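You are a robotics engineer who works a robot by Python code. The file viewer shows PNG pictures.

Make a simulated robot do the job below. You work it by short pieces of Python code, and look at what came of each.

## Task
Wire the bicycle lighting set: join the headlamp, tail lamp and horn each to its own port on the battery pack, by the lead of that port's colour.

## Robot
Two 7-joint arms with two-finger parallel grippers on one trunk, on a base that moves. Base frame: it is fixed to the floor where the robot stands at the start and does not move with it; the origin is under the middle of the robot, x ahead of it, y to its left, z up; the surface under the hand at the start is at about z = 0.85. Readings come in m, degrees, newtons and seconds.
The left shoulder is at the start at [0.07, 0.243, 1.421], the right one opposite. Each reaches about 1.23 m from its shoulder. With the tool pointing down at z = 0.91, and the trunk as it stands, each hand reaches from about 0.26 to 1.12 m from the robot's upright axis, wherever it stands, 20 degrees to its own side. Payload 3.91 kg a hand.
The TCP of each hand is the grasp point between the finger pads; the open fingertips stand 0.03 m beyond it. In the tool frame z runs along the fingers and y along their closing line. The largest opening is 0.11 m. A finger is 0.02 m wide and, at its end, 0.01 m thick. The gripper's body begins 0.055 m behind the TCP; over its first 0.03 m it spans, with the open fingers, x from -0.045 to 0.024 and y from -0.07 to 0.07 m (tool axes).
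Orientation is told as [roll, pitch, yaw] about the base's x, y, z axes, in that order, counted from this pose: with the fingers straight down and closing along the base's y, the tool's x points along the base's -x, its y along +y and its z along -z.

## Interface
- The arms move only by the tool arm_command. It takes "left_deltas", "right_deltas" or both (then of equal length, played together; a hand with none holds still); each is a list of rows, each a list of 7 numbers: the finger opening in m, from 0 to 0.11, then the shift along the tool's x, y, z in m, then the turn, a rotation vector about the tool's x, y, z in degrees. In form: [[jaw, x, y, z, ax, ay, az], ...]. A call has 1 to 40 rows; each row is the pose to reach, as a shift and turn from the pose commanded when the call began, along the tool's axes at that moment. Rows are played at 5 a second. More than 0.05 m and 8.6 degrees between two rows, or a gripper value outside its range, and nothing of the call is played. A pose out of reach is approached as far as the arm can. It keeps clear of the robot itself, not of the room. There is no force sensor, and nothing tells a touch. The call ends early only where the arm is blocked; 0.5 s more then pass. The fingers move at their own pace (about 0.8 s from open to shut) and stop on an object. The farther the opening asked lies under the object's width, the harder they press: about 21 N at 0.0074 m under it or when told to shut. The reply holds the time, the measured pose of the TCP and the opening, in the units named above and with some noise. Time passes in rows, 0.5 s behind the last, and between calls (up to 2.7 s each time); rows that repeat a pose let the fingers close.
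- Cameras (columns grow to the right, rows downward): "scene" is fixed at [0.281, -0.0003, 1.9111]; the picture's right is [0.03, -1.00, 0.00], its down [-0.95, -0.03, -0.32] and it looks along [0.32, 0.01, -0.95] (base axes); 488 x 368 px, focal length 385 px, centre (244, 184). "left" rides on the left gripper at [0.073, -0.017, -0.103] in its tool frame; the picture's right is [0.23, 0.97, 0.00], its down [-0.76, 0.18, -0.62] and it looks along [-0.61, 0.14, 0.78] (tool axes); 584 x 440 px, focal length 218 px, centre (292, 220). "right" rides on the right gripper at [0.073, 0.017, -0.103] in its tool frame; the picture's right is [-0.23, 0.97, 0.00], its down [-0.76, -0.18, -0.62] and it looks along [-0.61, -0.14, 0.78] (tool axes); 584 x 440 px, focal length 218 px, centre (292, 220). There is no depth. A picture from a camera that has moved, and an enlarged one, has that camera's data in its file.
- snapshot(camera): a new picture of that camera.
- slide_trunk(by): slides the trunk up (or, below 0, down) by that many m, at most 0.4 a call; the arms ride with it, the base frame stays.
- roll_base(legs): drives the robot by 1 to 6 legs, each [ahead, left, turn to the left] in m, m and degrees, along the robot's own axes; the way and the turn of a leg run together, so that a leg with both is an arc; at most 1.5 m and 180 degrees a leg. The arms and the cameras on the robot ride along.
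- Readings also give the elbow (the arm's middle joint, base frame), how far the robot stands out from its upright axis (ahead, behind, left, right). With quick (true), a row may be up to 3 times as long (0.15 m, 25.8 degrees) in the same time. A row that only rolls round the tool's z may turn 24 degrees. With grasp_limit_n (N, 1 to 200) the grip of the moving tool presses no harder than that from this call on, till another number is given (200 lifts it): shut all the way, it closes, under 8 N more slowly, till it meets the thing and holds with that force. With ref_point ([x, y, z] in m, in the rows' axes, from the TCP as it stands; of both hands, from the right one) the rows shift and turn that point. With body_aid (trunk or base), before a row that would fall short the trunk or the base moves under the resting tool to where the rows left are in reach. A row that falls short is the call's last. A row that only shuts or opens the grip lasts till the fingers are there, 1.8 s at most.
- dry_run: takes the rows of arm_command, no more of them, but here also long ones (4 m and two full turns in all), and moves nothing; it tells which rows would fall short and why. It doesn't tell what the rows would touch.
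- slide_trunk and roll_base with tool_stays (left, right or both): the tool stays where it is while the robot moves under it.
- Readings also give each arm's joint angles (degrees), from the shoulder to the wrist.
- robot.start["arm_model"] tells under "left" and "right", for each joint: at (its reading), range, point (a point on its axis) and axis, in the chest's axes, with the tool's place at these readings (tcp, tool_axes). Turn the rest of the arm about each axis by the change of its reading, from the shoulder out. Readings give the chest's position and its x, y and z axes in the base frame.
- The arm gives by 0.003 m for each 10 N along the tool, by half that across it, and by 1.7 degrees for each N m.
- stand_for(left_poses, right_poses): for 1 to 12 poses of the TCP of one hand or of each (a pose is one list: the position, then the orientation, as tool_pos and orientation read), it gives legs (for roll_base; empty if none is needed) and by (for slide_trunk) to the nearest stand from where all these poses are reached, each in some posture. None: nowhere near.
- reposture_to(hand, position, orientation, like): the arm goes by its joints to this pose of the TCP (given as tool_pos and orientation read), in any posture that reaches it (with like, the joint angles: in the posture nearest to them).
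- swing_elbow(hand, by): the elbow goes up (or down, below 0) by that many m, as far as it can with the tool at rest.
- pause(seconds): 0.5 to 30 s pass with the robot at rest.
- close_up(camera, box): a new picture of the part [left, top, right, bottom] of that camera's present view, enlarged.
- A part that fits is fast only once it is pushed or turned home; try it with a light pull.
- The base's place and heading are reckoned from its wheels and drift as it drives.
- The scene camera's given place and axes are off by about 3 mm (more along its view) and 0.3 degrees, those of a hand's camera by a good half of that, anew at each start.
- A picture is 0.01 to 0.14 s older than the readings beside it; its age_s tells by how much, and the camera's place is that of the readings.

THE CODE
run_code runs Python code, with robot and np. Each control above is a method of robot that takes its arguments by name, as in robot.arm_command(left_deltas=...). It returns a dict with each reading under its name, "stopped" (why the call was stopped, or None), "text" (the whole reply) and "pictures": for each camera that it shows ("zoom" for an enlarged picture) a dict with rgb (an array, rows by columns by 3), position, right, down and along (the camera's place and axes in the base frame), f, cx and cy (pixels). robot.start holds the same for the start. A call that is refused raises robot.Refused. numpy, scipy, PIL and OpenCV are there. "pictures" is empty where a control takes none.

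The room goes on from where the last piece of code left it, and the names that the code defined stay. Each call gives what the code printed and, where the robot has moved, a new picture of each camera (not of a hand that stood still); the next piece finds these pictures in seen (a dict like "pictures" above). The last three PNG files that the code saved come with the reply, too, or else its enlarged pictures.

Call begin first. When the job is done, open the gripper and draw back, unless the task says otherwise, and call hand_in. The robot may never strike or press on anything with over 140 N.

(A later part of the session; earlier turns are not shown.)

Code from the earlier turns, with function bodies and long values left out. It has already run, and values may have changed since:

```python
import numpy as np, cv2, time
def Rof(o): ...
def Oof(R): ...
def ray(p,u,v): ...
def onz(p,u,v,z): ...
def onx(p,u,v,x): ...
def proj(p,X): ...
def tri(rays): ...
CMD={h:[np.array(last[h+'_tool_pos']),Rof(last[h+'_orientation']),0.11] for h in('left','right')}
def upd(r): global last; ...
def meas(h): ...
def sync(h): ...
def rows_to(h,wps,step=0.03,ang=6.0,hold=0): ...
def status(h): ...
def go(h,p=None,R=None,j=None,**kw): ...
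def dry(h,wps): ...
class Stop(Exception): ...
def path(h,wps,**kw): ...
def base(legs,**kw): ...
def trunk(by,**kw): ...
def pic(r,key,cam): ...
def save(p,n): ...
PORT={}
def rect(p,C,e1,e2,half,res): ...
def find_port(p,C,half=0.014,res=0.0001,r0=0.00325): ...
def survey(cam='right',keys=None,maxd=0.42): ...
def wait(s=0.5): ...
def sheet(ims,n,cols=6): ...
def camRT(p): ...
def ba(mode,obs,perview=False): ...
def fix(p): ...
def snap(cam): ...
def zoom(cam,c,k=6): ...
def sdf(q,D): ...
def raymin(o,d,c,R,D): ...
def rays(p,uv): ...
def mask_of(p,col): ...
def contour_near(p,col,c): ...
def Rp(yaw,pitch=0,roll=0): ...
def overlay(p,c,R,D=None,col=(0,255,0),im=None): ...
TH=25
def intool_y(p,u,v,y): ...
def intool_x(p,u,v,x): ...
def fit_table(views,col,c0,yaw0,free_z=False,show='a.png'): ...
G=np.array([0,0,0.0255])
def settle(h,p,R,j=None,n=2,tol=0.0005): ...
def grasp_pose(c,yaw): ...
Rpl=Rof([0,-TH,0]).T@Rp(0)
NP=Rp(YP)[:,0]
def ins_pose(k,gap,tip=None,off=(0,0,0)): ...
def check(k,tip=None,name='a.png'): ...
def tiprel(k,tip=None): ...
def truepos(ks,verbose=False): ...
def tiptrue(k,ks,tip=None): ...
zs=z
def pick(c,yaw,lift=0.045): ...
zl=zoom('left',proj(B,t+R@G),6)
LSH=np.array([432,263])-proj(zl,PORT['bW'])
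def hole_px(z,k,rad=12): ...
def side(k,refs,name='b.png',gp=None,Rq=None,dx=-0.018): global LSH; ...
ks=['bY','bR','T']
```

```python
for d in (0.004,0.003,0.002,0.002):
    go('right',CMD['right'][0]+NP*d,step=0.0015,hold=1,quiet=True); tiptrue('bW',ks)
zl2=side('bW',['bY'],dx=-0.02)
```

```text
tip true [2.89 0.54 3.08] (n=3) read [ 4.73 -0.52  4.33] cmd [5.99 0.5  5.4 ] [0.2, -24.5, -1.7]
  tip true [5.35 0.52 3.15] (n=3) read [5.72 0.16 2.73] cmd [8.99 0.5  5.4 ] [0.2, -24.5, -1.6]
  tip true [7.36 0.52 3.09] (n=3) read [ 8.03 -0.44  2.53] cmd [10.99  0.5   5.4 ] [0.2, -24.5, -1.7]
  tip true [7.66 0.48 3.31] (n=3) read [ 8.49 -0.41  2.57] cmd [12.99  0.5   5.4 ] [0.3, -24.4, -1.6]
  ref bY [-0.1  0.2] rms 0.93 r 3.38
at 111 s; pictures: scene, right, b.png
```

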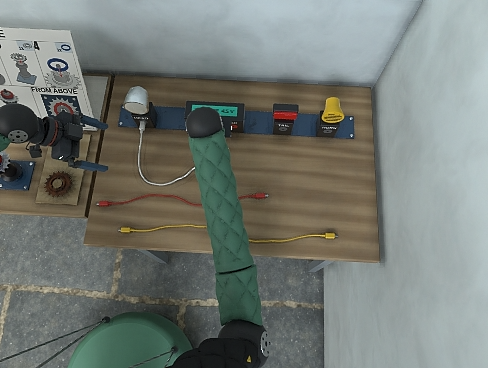

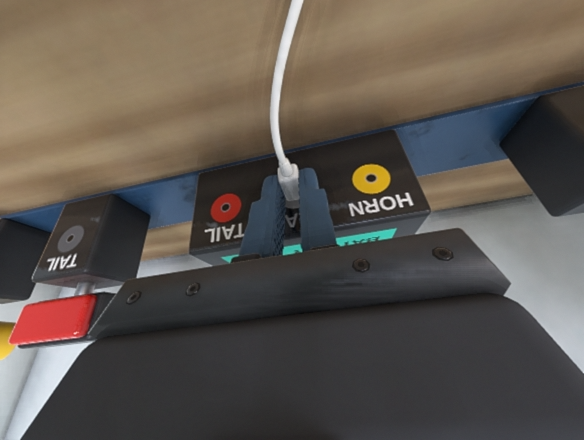

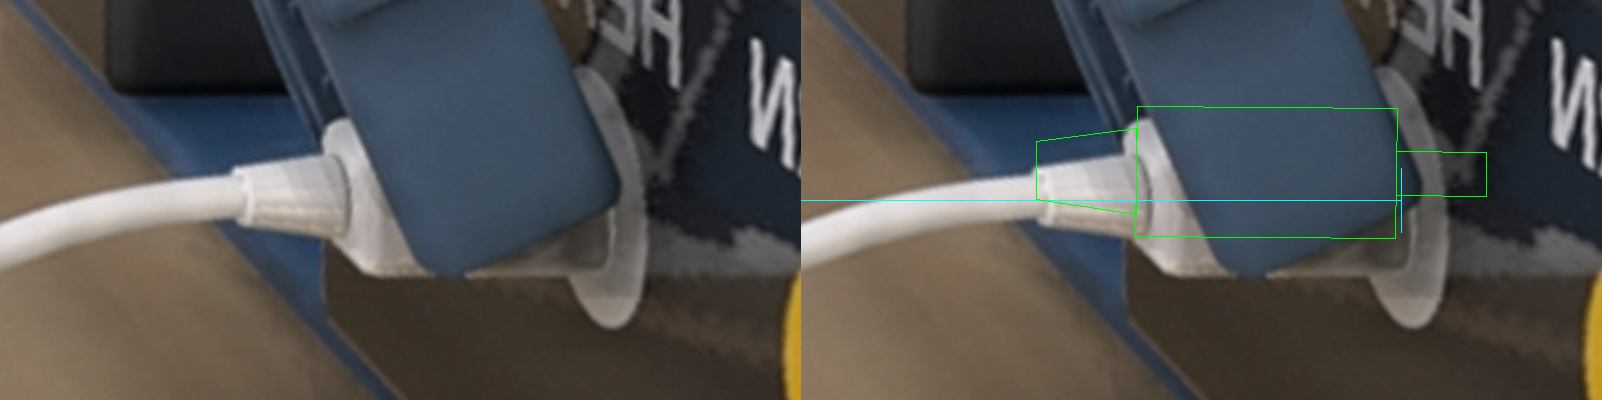

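```python
for d in (0.0015,-0.005,-0.004,0.003):
    go('right',CMD['right'][0]+NP*d,step=0.0015,hold=1,quiet=True); tiptrue('bW',ks)
def release():
    go('right',j=0.032,hold=2)
    R=CMD['right'][1]
    go('right',CMD['right'][0]-R[:,2]*0.06,step=0.01)
release()
zl2=side('bW',['bY'],dx=-0.02)
B=snap('left'); z=zoom('left',proj(B,PORT['H']-NP*0.01)+LSH/6,6); save(z,'a.png')
```

```text
OFF t: 111.8
left_tool_pos: [0.6778, 0.399, 1.0014]
left_orientation: [0.2, -39.8, -82.0]
left_gripper_width: 0.11
left_joint angles: [42.2, 30.1, -66.4, 104.3, 63.4, -57.4, -21.8]
left_elbow: [0.4058, 0.9552, 1.1314]
right_tool_pos: [0.7716, 0.1076, 0.928]
right_orientation: [0.2, -24.0, -1.6]
right_gripper_width: 0.0118
right_joint angles: [12.1, 25.3, -11.4, 99.0, 21.4, -81.5, 15.7]
right_elbow: [0.2082, 0.0014, 1.0072]
right joints allow a turn about the tool's z of: [110.0, -230.0]
trunk travel left (down, up): [-0.926, 0.014]
robot x, y, heading: [0.0041, 0.4747, -0.2]
stands out: [0.794, 0.27, 0.573, 0.556]
chest position: [0.0089, 0.4704, 1.4801]
chest axes: [[1.0, -0.0012, -0.0059], [0.0012, 1.0, 0.001], [0.0059, -0.001, 1.0]]
  tip true [7.87 0.51 3.11] (n=3) read [7.92 0.12 3.64] cmd [14.49  0.5   5.4 ] [0.2, -24.0, -1.6]
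  tip true [7.78 0.53 3.1 ] (n=3) read [7.96 0.15 3.78] cmd [9.49 0.5  5.4 ] [0.1, -24.6, -1.6]
  tip true [7.87 0.52 3.17] (n=3) read [ 7.98 -0.51  4.17] cmd [5.49 0.5  5.4 ] [0.2, -25.1, -1.8]
  tip true [7.41 0.49 3.31] (n=3) read [ 7.94 -0.39  4.21] cmd [8.49 0.5  5.4 ] [0.2, -25.0, -1.6]
right t 115.7 pos [0.771  0.1087 0.928 ] ori [0.3, -25.1, -1.2] w 0.0321 err [-0.7734  0.7403 -1.1872] elb [0.204, 0.003, 1.0061] q [11.5, 25.5, -11.2, 99.7, 21.3, -80.6, 15.5]
right t 117.4 pos [0.7453 0.1086 0.9817] ori [0.3, -25.1, -1.2] w 0.0321 err [-1.1233  0.0429 -1.8657] elb [0.1948, -0.0111, 1.0119] q [10.6, 27.1, -9.7, 107.0, 22.8, -86.6, 17.1]
  ref bY [ 0.1 -0.4] rms 1.07 r 3.40
at 117 s; pictures: scene, right, b.png, a.png
```

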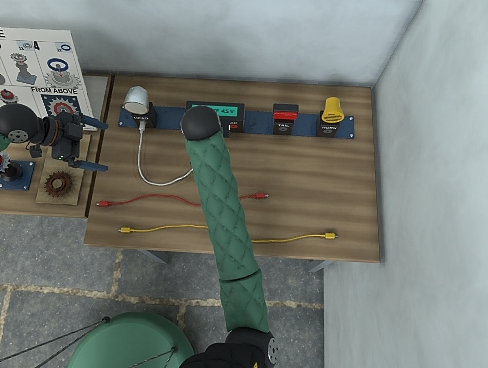

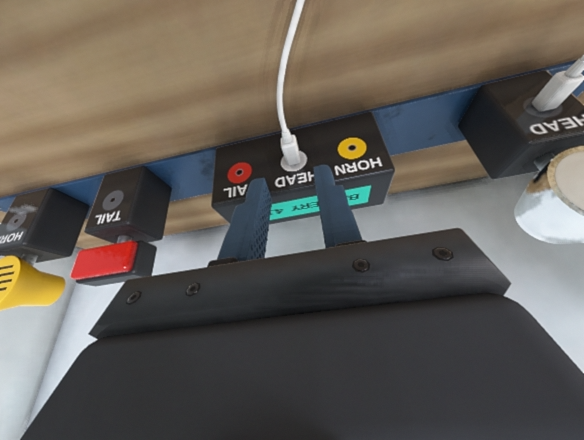

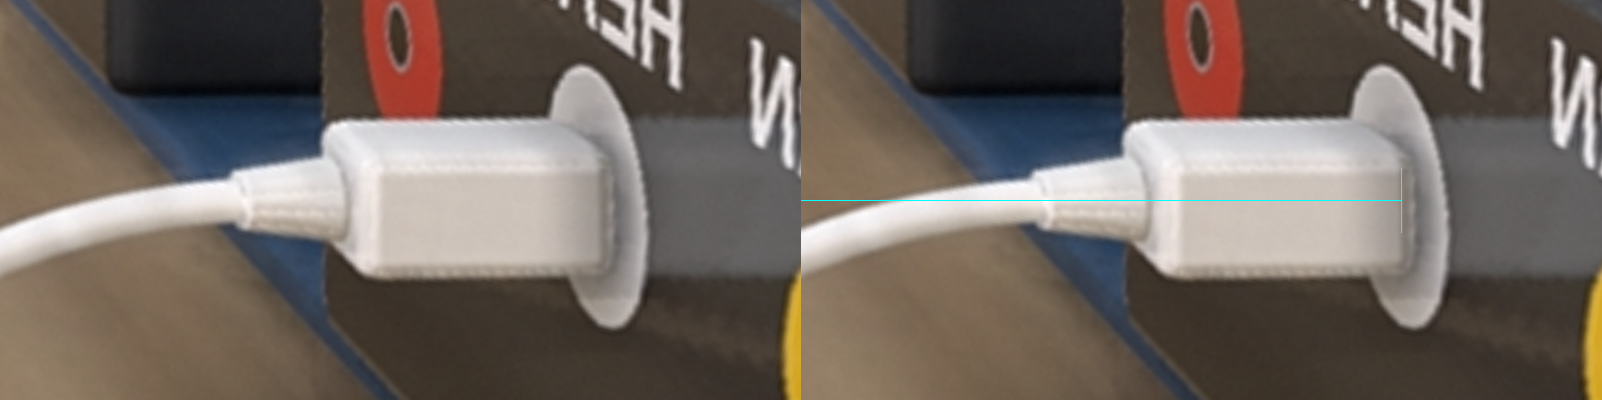

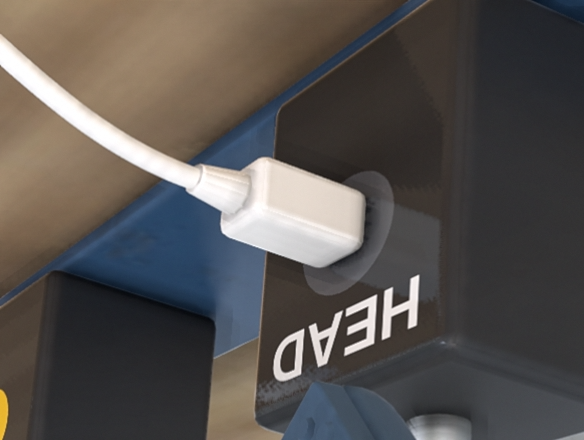

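```python
go('right',[0.66,0.03,0.97],Rof([0,-25,-40]),0.04)
c=onz(zs,222,272,0.8605)+np.array([-0.003,0.006,0]); print(c)
go('right',[c[0],c[1]+0.008,0.935],Rof([0,-25,-88]),0.04,hold=2)
A=snap('right'); z=zoom('right',proj(A,c),5)
c,yaw=fit_table([z],'R',c,-88)
```

```text
right t 119.2 pos [0.6594 0.0296 0.9669] ori [0.1, -25.2, -40.0] w 0.04 err [-0.6 -0.4 -3.1] elb [0.1167, 0.0229, 0.9803] q [1.5, 22.1, 0.4, 113.1, 5.3, -94.9, 44.1]
[ 0.5974 -0.0308  0.8605]
right t 121.3 pos [ 0.5967 -0.022   0.9322] ori [0.0, -24.8, -88.0] w 0.04 err [-0.7143  0.8335 -2.8   ] elb [0.1117, 0.1081, 0.9564] q [0.8, 12.0, 9.7, 110.0, -13.1, -106.9, 74.1]
plug [ 0.5987 -0.0308  0.8604] yaw -85.7 roll -2.8 rms 0.26 n 174
at 121 s; pictures: scene, right, a.png
```

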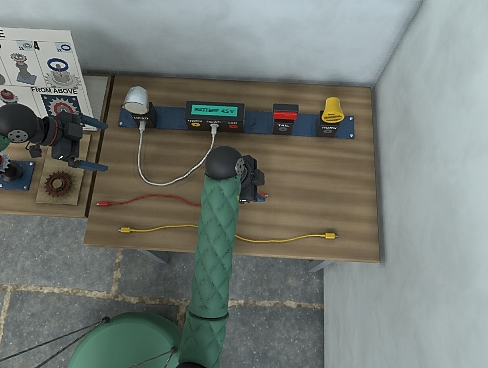

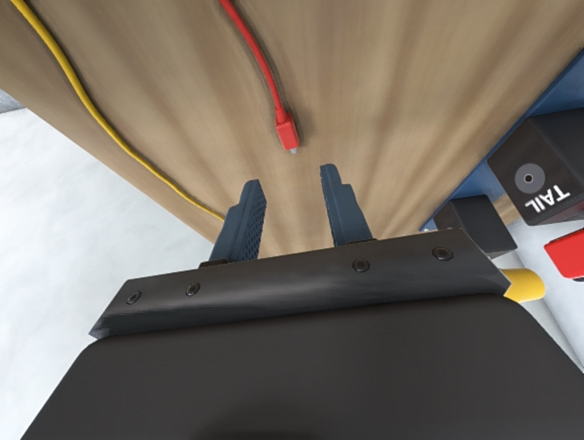

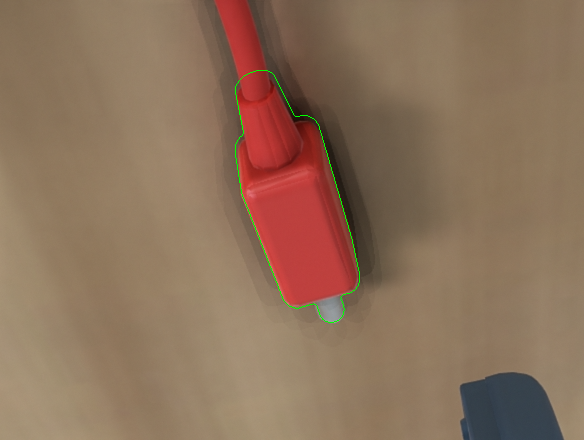

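```python
zg=pick(c,yaw)
```

```text
settled [ 0.5982 -0.0211  0.8879] e [-0.3336  1.0948 -1.2892] [-0.1, -24.8, -85.7]
right t 124.6 pos [ 0.5975 -0.0207  0.8841] ori [-0.1, -24.8, -85.7] w 0.0351 err [-0.7327  0.8105 -1.7325] elb [0.1014, 0.1161, 0.9535] q [-0.6, 11.4, 9.1, 106.0, -13.1, -100.9, 74.0]
grasp err [-0.3664 -0.6948  0.4892]
right t 125.8 pos [ 0.5975 -0.0209  0.8838] ori [0.0, -25.0, -85.8] w 0.0119 err [-0.7327  0.6105 -2.0325] elb [0.0987, 0.1172, 0.9526] q [-0.7, 11.4, 9.1, 106.0, -13.2, -100.6, 74.2]
right t 127.0 pos [ 0.5989 -0.0224  0.9284] ori [0.1, -25.0, -85.8] w 0.0119 err [ 0.6673 -0.8895 -2.4325] elb [0.1099, 0.1103, 0.9537] q [0.4, 12.3, 9.3, 109.9, -12.6, -105.5, 72.8]
at 127 s; pictures: scene, right, a.png
```

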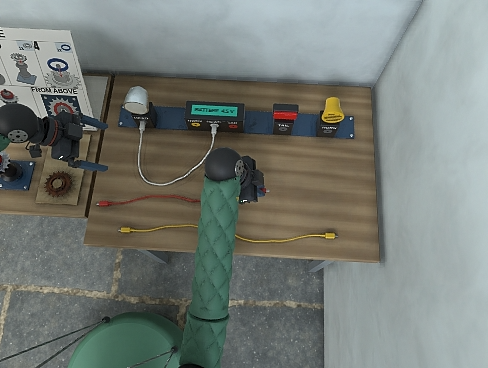

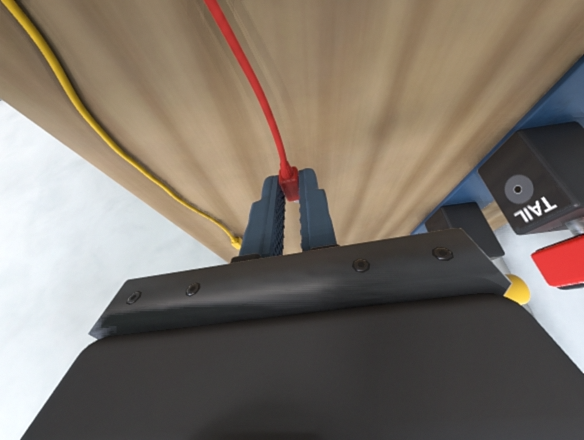

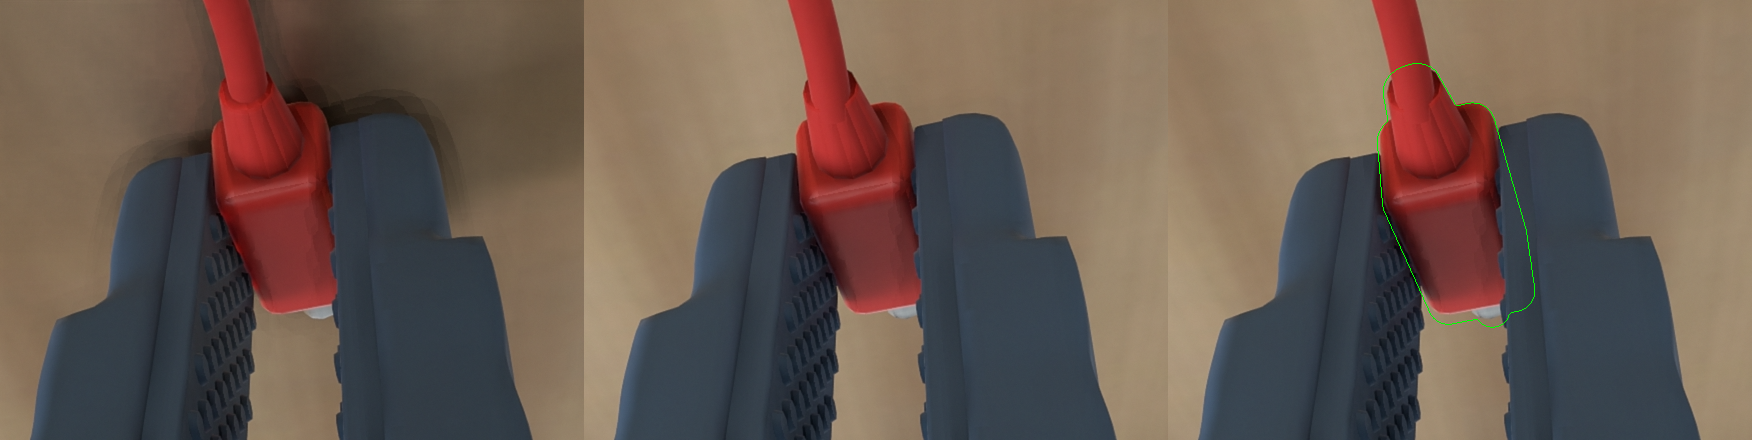

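```python
go('right',[0.66,-0.10,0.93],Rof([0,-TH,-45]),step=0.015,ang=5)
p,R=ins_pose('T',0.02,off=(0,0,0.004))
go('right',p,R,step=0.015,ang=5,hold=2)
go('left',[0.66,0.22,1.0],Rof([0,-40,-80]),hold=3)
zl2=side('T',['T'],dx=-0.03)
tiptrue('T',['bR','bY','N'])
```

```text
right t 129.1 pos [ 0.6614 -0.0993  0.9265] ori [0.1, -25.0, -45.3] w 0.0119 err [ 1.4  0.7 -3.5] elb [0.1065, -0.0134, 0.9971] q [0.2, 26.1, 8.2, 103.8, 9.9, -87.4, 42.1]
right t 131.6 pos [ 0.74   -0.0929  0.9259] ori [0.3, -25.2, -1.6] w 0.0119 err [ 1.0661 -0.8622 -1.1165] elb [0.153, -0.0889, 1.0512] q [6.0, 35.9, 0.0, 94.5, 34.6, -74.1, 4.3]
left t 133.7 pos [0.6594 0.2189 1.0009] ori [0.1, -40.1, -80.3] w 0.11 err [-0.6 -1.1  0.9] elb [0.4433, 0.8076, 1.1044] q [43.4, 13.5, -70.3, 96.6, 51.6, -58.9, -10.3]
  ref T [-11.3   2.9] rms 1.55 r 3.12
  tip true [-19.95   1.68   1.76] (n=2) read [-19.08   1.08   3.5 ] cmd [-20.   0.   4.] [0.2, -25.2, -1.7]
at 134 s; pictures: scene, right, left, b.png
```

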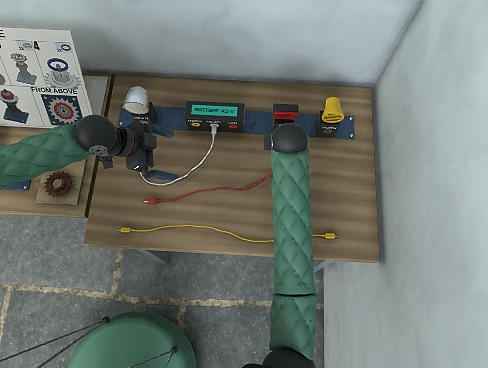

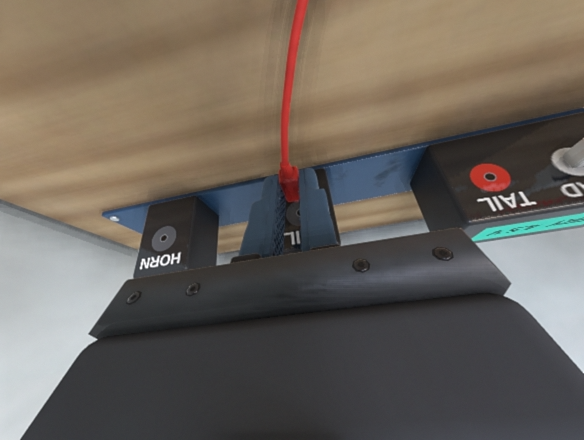

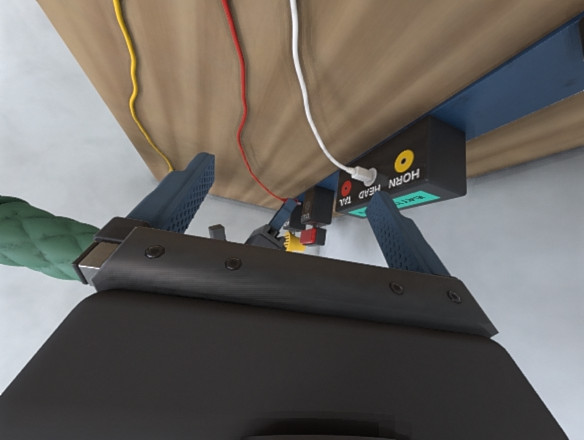

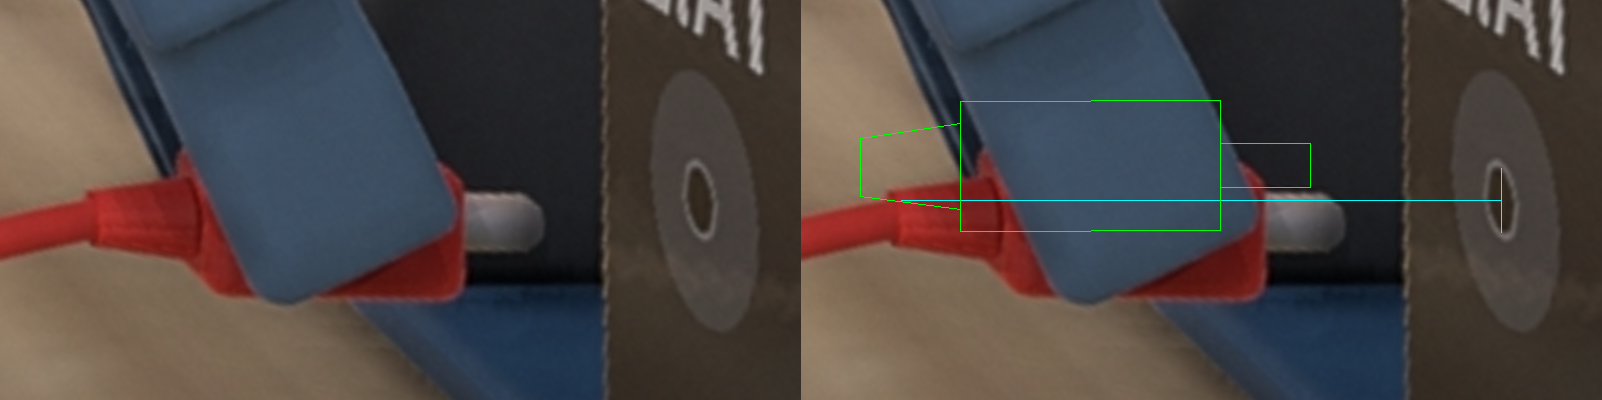

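```python
go('right',CMD['right'][0]+NP*0.0115+[0,-0.0015,0.0018],step=0.005,hold=3)
zl2=side('T',['T'],dx=-0.02)
ks=['bR','bY','N']
tiptrue('T',ks)
seenP=check('T')
```

```text
right t 135.0 pos [ 0.7506 -0.0936  0.9271] ori [0.3, -25.2, -1.7] w 0.0119 err [ 0.1693  0.2087 -1.7165] elb [0.164, -0.0894, 1.0506] q [7.5, 35.8, -0.6, 93.3, 34.4, -74.2, 4.1]
  ref T [-0.6  0.1] rms 1.29 r 3.16
  tip true [-8.63 -0.66  3.21] (n=2) read [-8.22 -1.31  4.2 ] cmd [-8.46 -1.5   5.8 ] [0.3, -25.2, -1.7]
tip rel port: ahead -8.22 left -1.31 up 4.20
disc seen off prediction: left -0.17 up 1.43  (n=24)
at 135 s; pictures: scene, right, b.png, a.png
```

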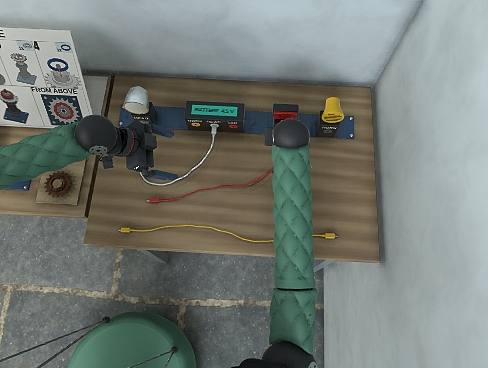

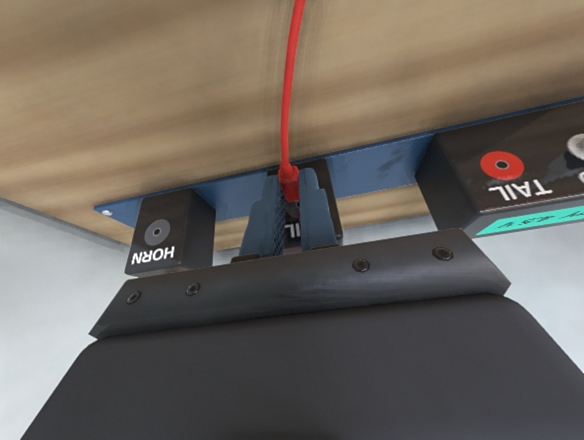

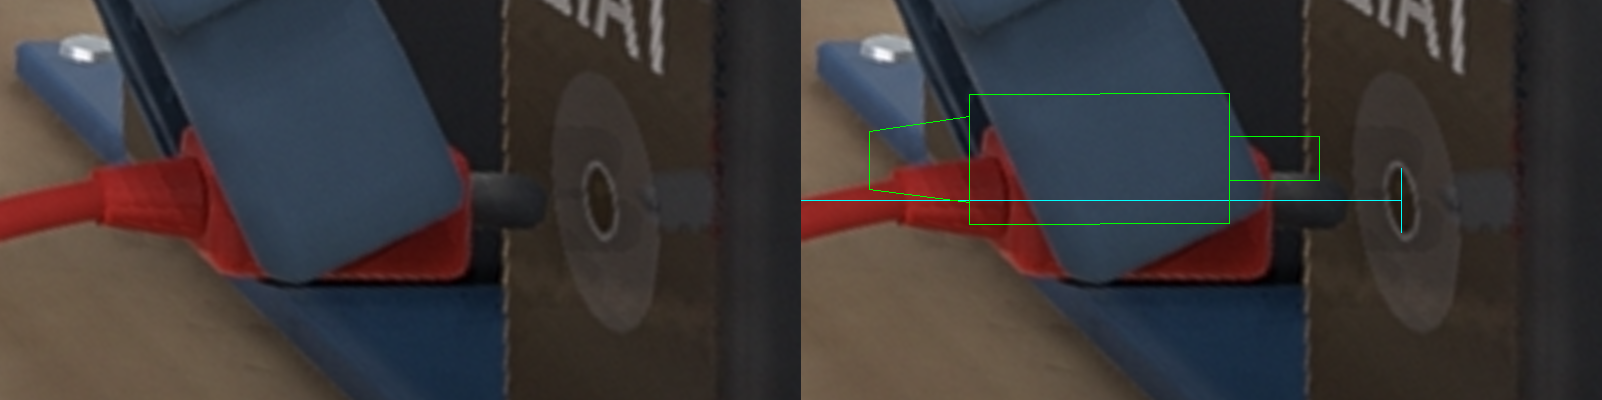

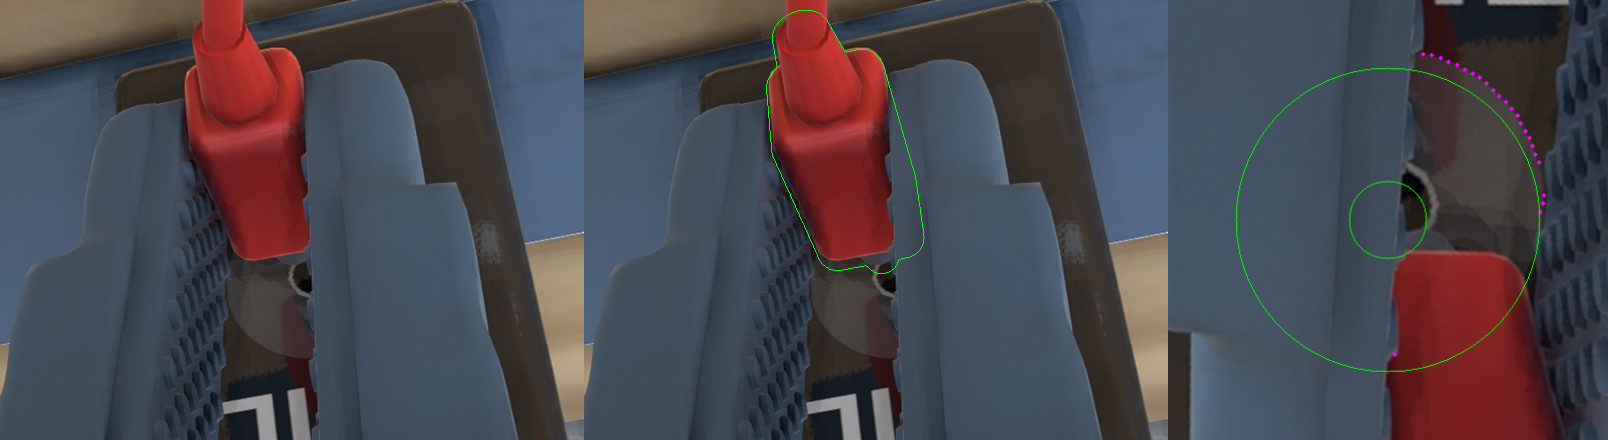

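```python
go('right',CMD['right'][0]+NP*0.0035+[0,0.0013,0.0],step=0.002,hold=3)
zl2=side('T',['T'],dx=-0.02)
tiptrue('T',ks)
seenP=check('T')
```

```text
right t 136.1 pos [ 0.7536 -0.092   0.9268] ori [0.3, -25.2, -1.7] w 0.0119 err [-0.3297  0.5912 -2.0165] elb [0.1668, -0.0894, 1.0493] q [7.8, 35.6, -0.8, 93.0, 34.3, -74.2, 4.1]
  ref T [0.3 0.3] rms 1.07 r 3.08
  tip true [-5.81  0.71  2.94] (n=2) read [-5.26  0.36  3.9 ] cmd [-5.  -0.2  5.8] [0.3, -25.2, -1.7]
tip rel port: ahead -5.26 left 0.36 up 3.90
disc seen off prediction: left 0.13 up 1.54  (n=19)
at 136 s; pictures: scene, b.png, a.png
```

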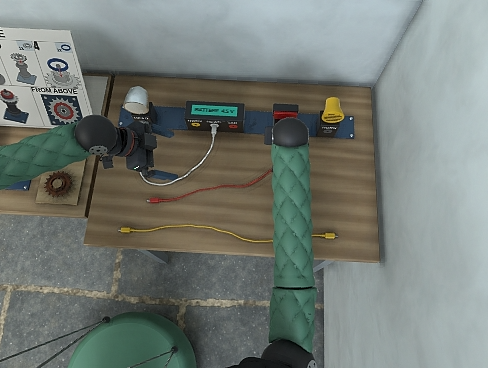

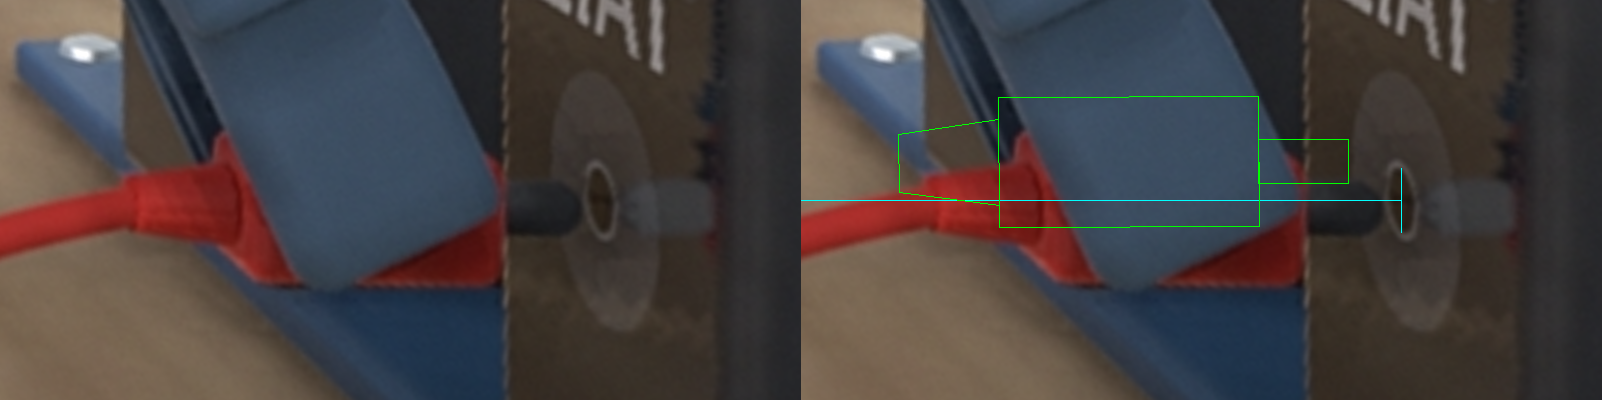

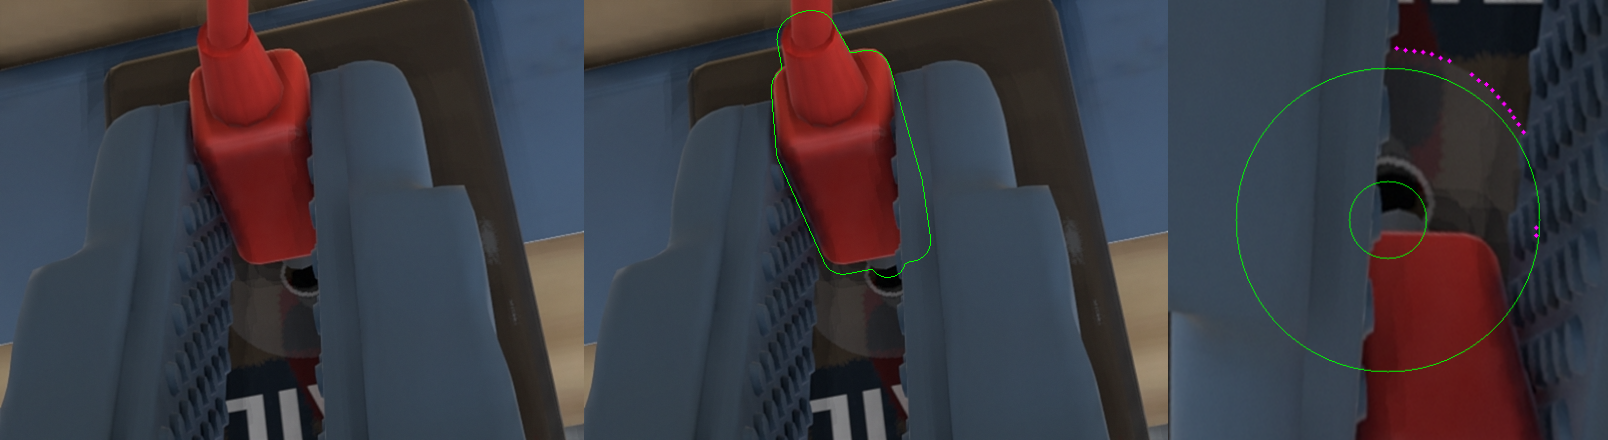

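```python
go('right',CMD['right'][0]+NP*0.0005+[0,0.0003,0.0008],step=0.002,hold=1,quiet=True); tiptrue('T',ks)
go('right',CMD['right'][0]+NP*0.005,step=0.0015,hold=1,quiet=True); tiptrue('T',ks)
zl2=side('T',[],dx=-0.02)
seenP=check('T')
```

```text
tip true [-4.69  0.84  3.64] (n=2) read [-2.64 -0.37  4.4 ] cmd [-4.5  0.1  6.6] [0.3, -25.2, -1.7]
  tip true [-1.21  0.89  3.88] (n=2) read [-0.04  0.47  3.98] cmd [0.5 0.1 6.6] [0.5, -25.0, -1.6]
tip rel port: ahead -0.04 left 0.47 up 3.98
disc seen off prediction: left -0.09 up 1.01  (n=15)
at 138 s; pictures: scene, right, b.png, a.png
```

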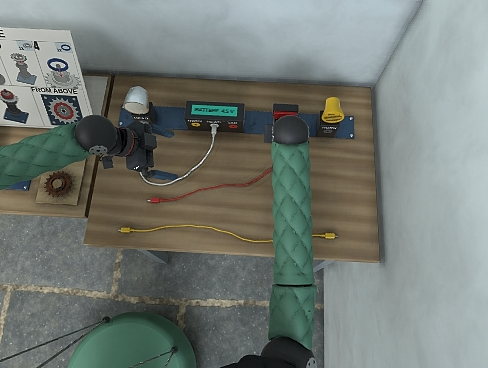

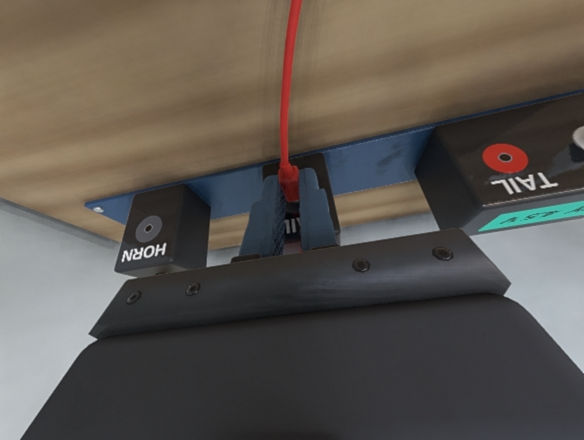

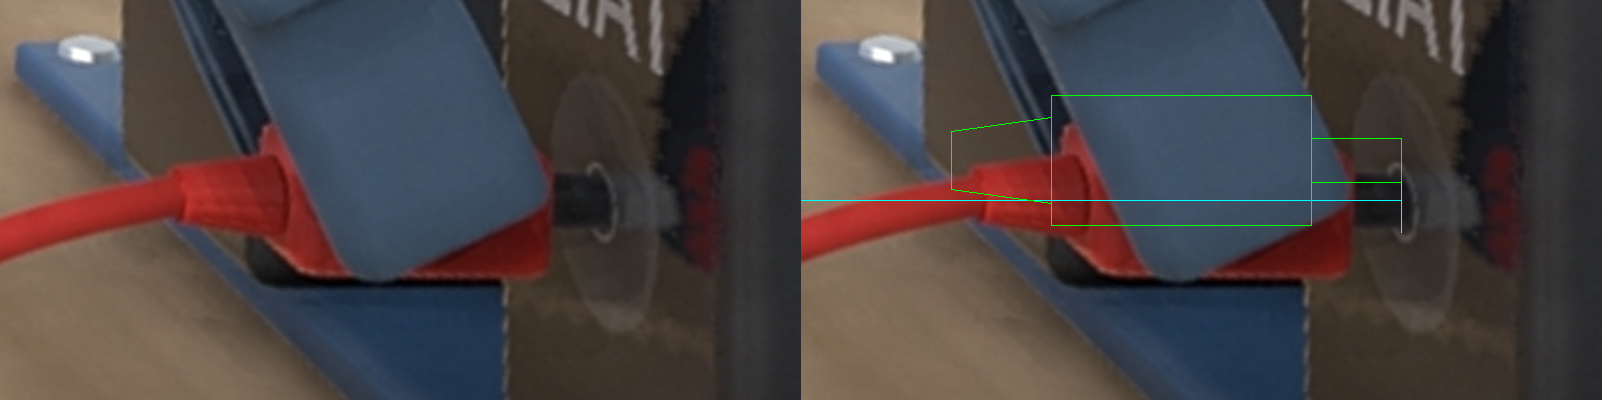

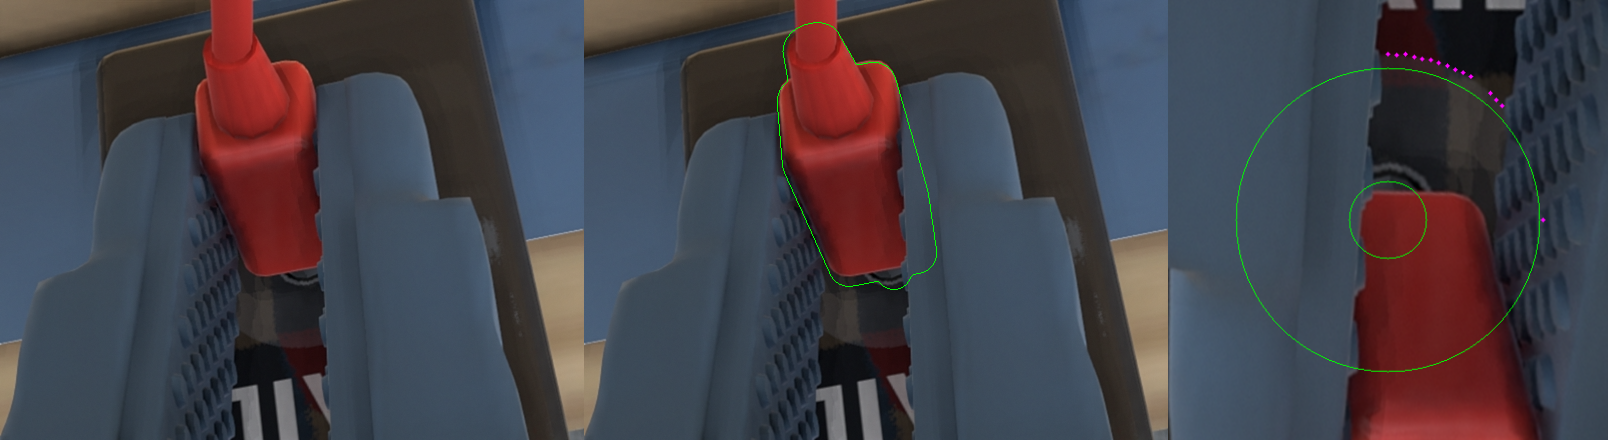

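```python
def home(k,ks,first=0.004,maxn=8):
    a,b=tiptrue(k,ks); prev=a[0]; d=first; still=0
    for i in range(maxn):
        go('right',CMD['right'][0]+NP*d,step=0.0015,hold=1,quiet=True); a,b=tiptrue(k,ks)
        lag=b[0]-a[0]
        if lag>5.3: break
        d=min(0.0025,max(0.0012,(6.0-lag)/1000))
    return a,b
a,b=home('T',ks)
zl2=side('T',[],dx=-0.02)
```

```text
tip true [-1.2   0.89  3.87] (n=2) read [-0.04  0.47  3.98] cmd [0.5 0.1 6.6] [0.5, -25.0, -1.6]
  tip true [1.   1.36 3.89] (n=2) read [1.03 1.02 4.11] cmd [4.5 0.1 6.6] [0.3, -24.7, -1.7]
  tip true [4.24 1.11 3.81] (n=2) read [5.69 0.29 3.87] cmd [7.  0.1 6.6] [0.4, -24.8, -1.7]
  tip true [5.77 0.93 3.77] (n=2) read [ 6.17 -0.    4.6 ] cmd [9.5 0.1 6.6] [0.3, -24.5, -1.6]
  tip true [5.82 0.96 3.77] (n=2) read [ 6.23 -0.1   4.64] cmd [11.77  0.1   6.6 ] [0.3, -24.4, -1.6]
at 141 s; pictures: scene, right, b.png
```

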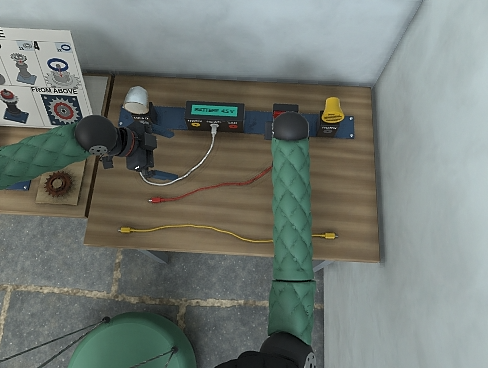

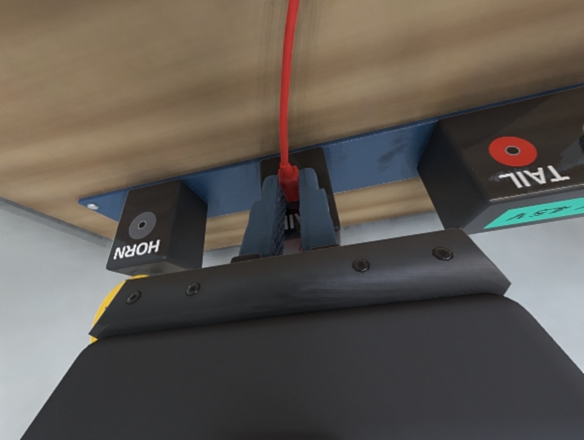

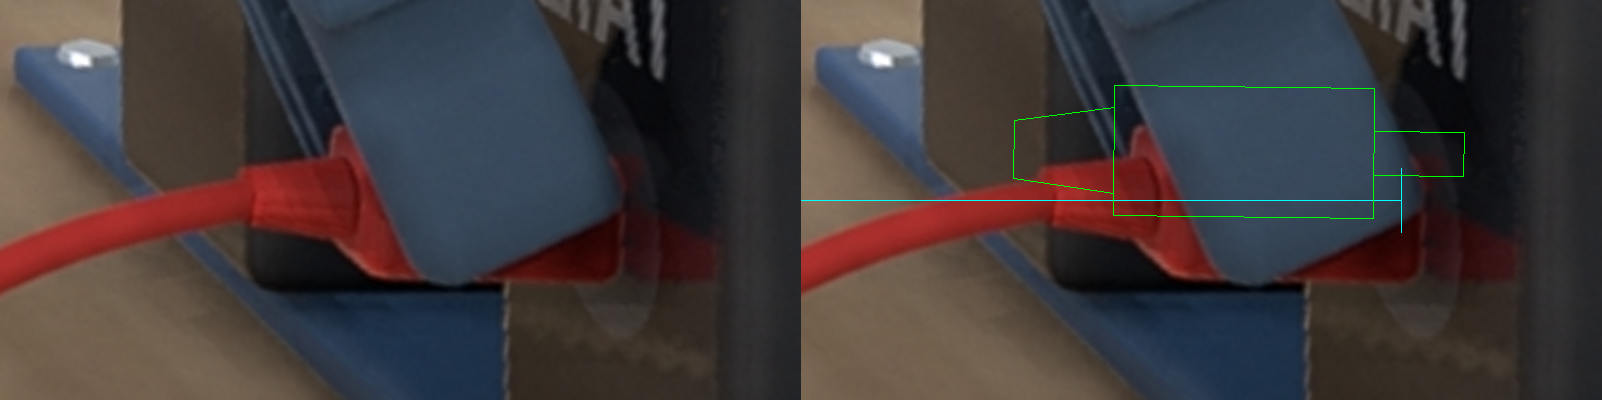

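```python
def pulltest(k,ks):
    a,b=tiptrue(k,ks); home_x=a[0]
    go('right',CMD['right'][0]+NP*(home_x-2.3-b[0])/1000,step=0.0015,hold=2,quiet=True); a,b=tiptrue(k,ks)
    held=a[0]>home_x-0.9; print('held',held)
    go('right',CMD['right'][0]+NP*0.0032,step=0.0015,hold=1,quiet=True); tiptrue(k,ks)
    return held
if pulltest('T',ks): release()
zl2=side('T',[],dx=-0.02)
```

```text
tip true [5.82 0.96 3.77] (n=2) read [ 6.23 -0.1   4.64] cmd [11.77  0.1   6.6 ] [0.3, -24.4, -1.6]
  tip true [5.76 1.01 3.76] (n=2) read [ 6.14 -0.07  4.71] cmd [3.52 0.1  6.6 ] [0.3, -25.4, -1.7]
held True
  tip true [5.79 1.04 3.8 ] (n=2) read [ 6.21 -0.07  4.74] cmd [6.72 0.1  6.6 ] [0.2, -25.1, -1.6]
right t 144.7 pos [ 0.7674 -0.0913  0.9273] ori [0.4, -25.0, -1.6] w 0.0318 err [ 1.7495  1.2674 -2.3165] elb [0.1786, -0.0848, 1.0542] q [9.6, 35.4, -1.6, 91.4, 34.2, -74.3, 3.7]
right t 146.4 pos [ 0.7389 -0.0908  0.9819] ori [0.2, -25.1, -1.7] w 0.0318 err [-1.4004  1.17   -2.0949] elb [0.1589, -0.1031, 1.0661] q [7.3, 37.8, 1.0, 98.8, 36.2, -79.4, 6.2]
at 146 s; pictures: scene, right, b.png
```

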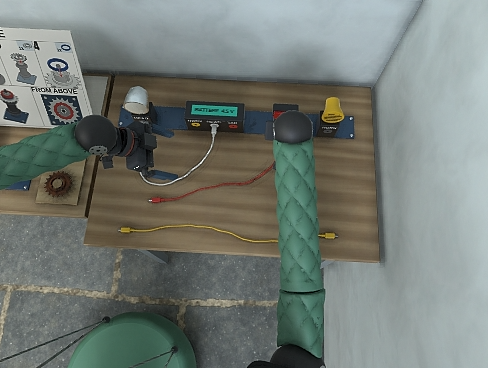

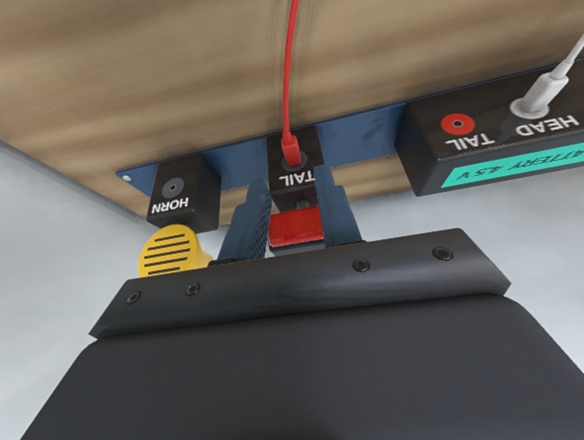

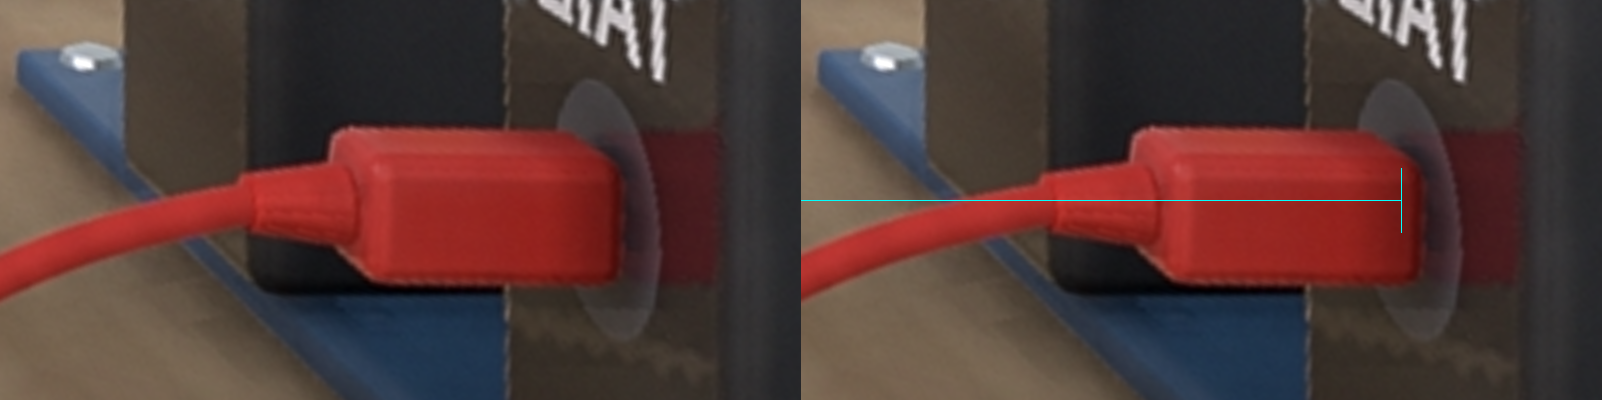

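```python
go('left',[0.68,0.42,1.0],Rof([0,-40,-82]),hold=1)
Sx=snap('scene'); zs=zoom('scene',(150,212),5); save(zs,'b.png')
c=onz(Sx,155,200,0.8605)+np.array([-0.002,0.004,0]); print(c)
go('right',[0.65,0.10,0.98],Rof([0,-25,20]),0.04)
go('right',[c[0],c[1]-0.02,0.96],Rof([0,-25,70]),0.04)
go('right',[c[0],c[1]-0.008,0.935],Rof([0,-25,102]),0.04,hold=2)
A=snap('right'); z=zoom('right',proj(A,c),5)
c,yaw=fit_table([z],'R',c,102)
```

```text
left t 148.5 pos [0.6804 0.4186 1.0007] ori [0.3, -39.8, -82.0] w 0.11 err [ 0.4 -1.4  0.7] elb [0.3993, 0.9737, 1.1388] q [42.2, 32.3, -66.5, 105.2, 64.7, -56.4, -22.8]
[0.5756 0.2666 0.8605]
right t 150.5 pos [0.6512 0.0996 0.9777] ori [0.1, -25.2, 19.9] w 0.0398 err [ 1.2 -0.4 -2.3] elb [0.1066, -0.0856, 1.0384] q [-0.1, 36.0, -7.6, 116.1, 36.6, -81.2, 1.6]
right t 152.7 pos [0.5752 0.2458 0.9588] ori [-0.1, -25.0, 70.3] w 0.0398 err [-0.3918 -0.8124 -1.2   ] elb [0.1295, -0.1081, 1.062] q [3.8, 40.1, -24.1, 119.9, 52.1, -80.5, -32.9]
right t 154.6 pos [0.5749 0.2582 0.9341] ori [-0.2, -25.4, 102.3] w 0.0398 err [-0.6918 -0.4124 -0.9   ] elb [0.1807, -0.1167, 1.081] q [11.3, 41.8, -32.3, 113.2, 63.6, -84.7, -62.8]
plug [0.5757 0.2627 0.8602] yaw 96.6 roll -0.6 rms 0.25 n 186
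at 155 s; pictures: scene, right, left, b.png, a.png
```

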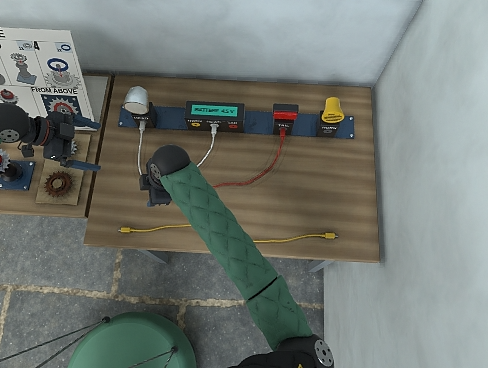

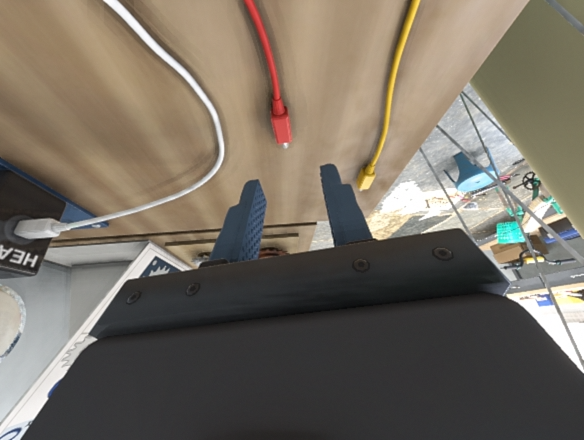

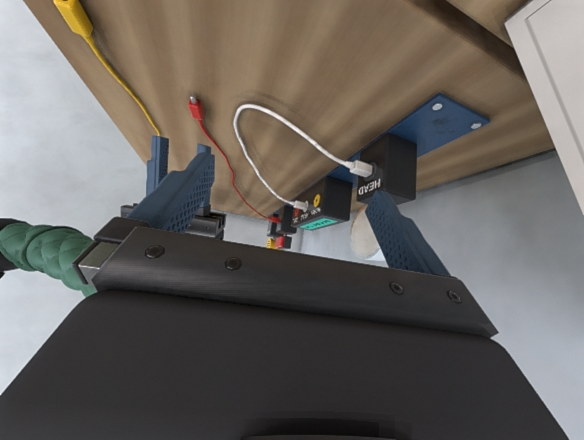

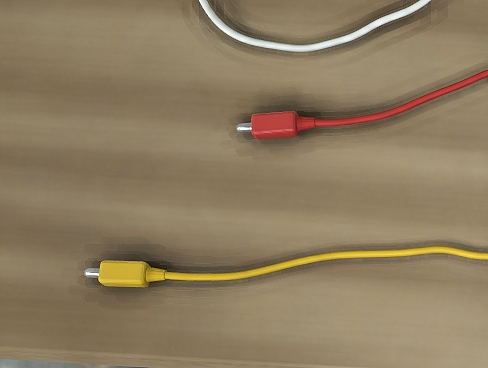

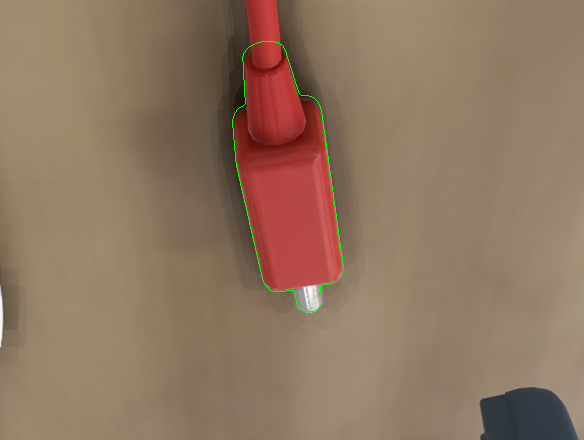

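```python
zg=pick(c,yaw)
```

```text
settled [0.5759 0.2498 0.8871] e [ 1.0113  2.2184 -0.4892] [0.1, -25.2, 96.2]
right t 157.6 pos [0.5749 0.2504 0.8837] ori [0.0, -25.2, 96.3] w 0.035 err [-0.9225  0.2631 -2.3325] elb [0.1623, -0.1103, 1.0678] q [8.6, 40.9, -32.3, 109.7, 60.4, -79.8, -60.9]
grasp err [-2.0113 -1.6184  0.0892]
right t 158.8 pos [0.5762 0.2513 0.884 ] ori [-0.4, -25.3, 96.4] w 0.012 err [ 0.3775  1.1631 -2.0325] elb [0.1623, -0.1103, 1.0678] q [8.5, 40.9, -32.2, 109.8, 60.2, -79.4, -61.1]
right t 160.1 pos [0.577  0.2502 0.9288] ori [-0.3, -25.2, 96.4] w 0.012 err [ 1.1775  0.0631 -2.2325] elb [0.17, -0.1185, 1.0739] q [9.4, 42.0, -30.6, 113.7, 61.8, -82.7, -58.4]
at 160 s; pictures: scene, right, a.png
```

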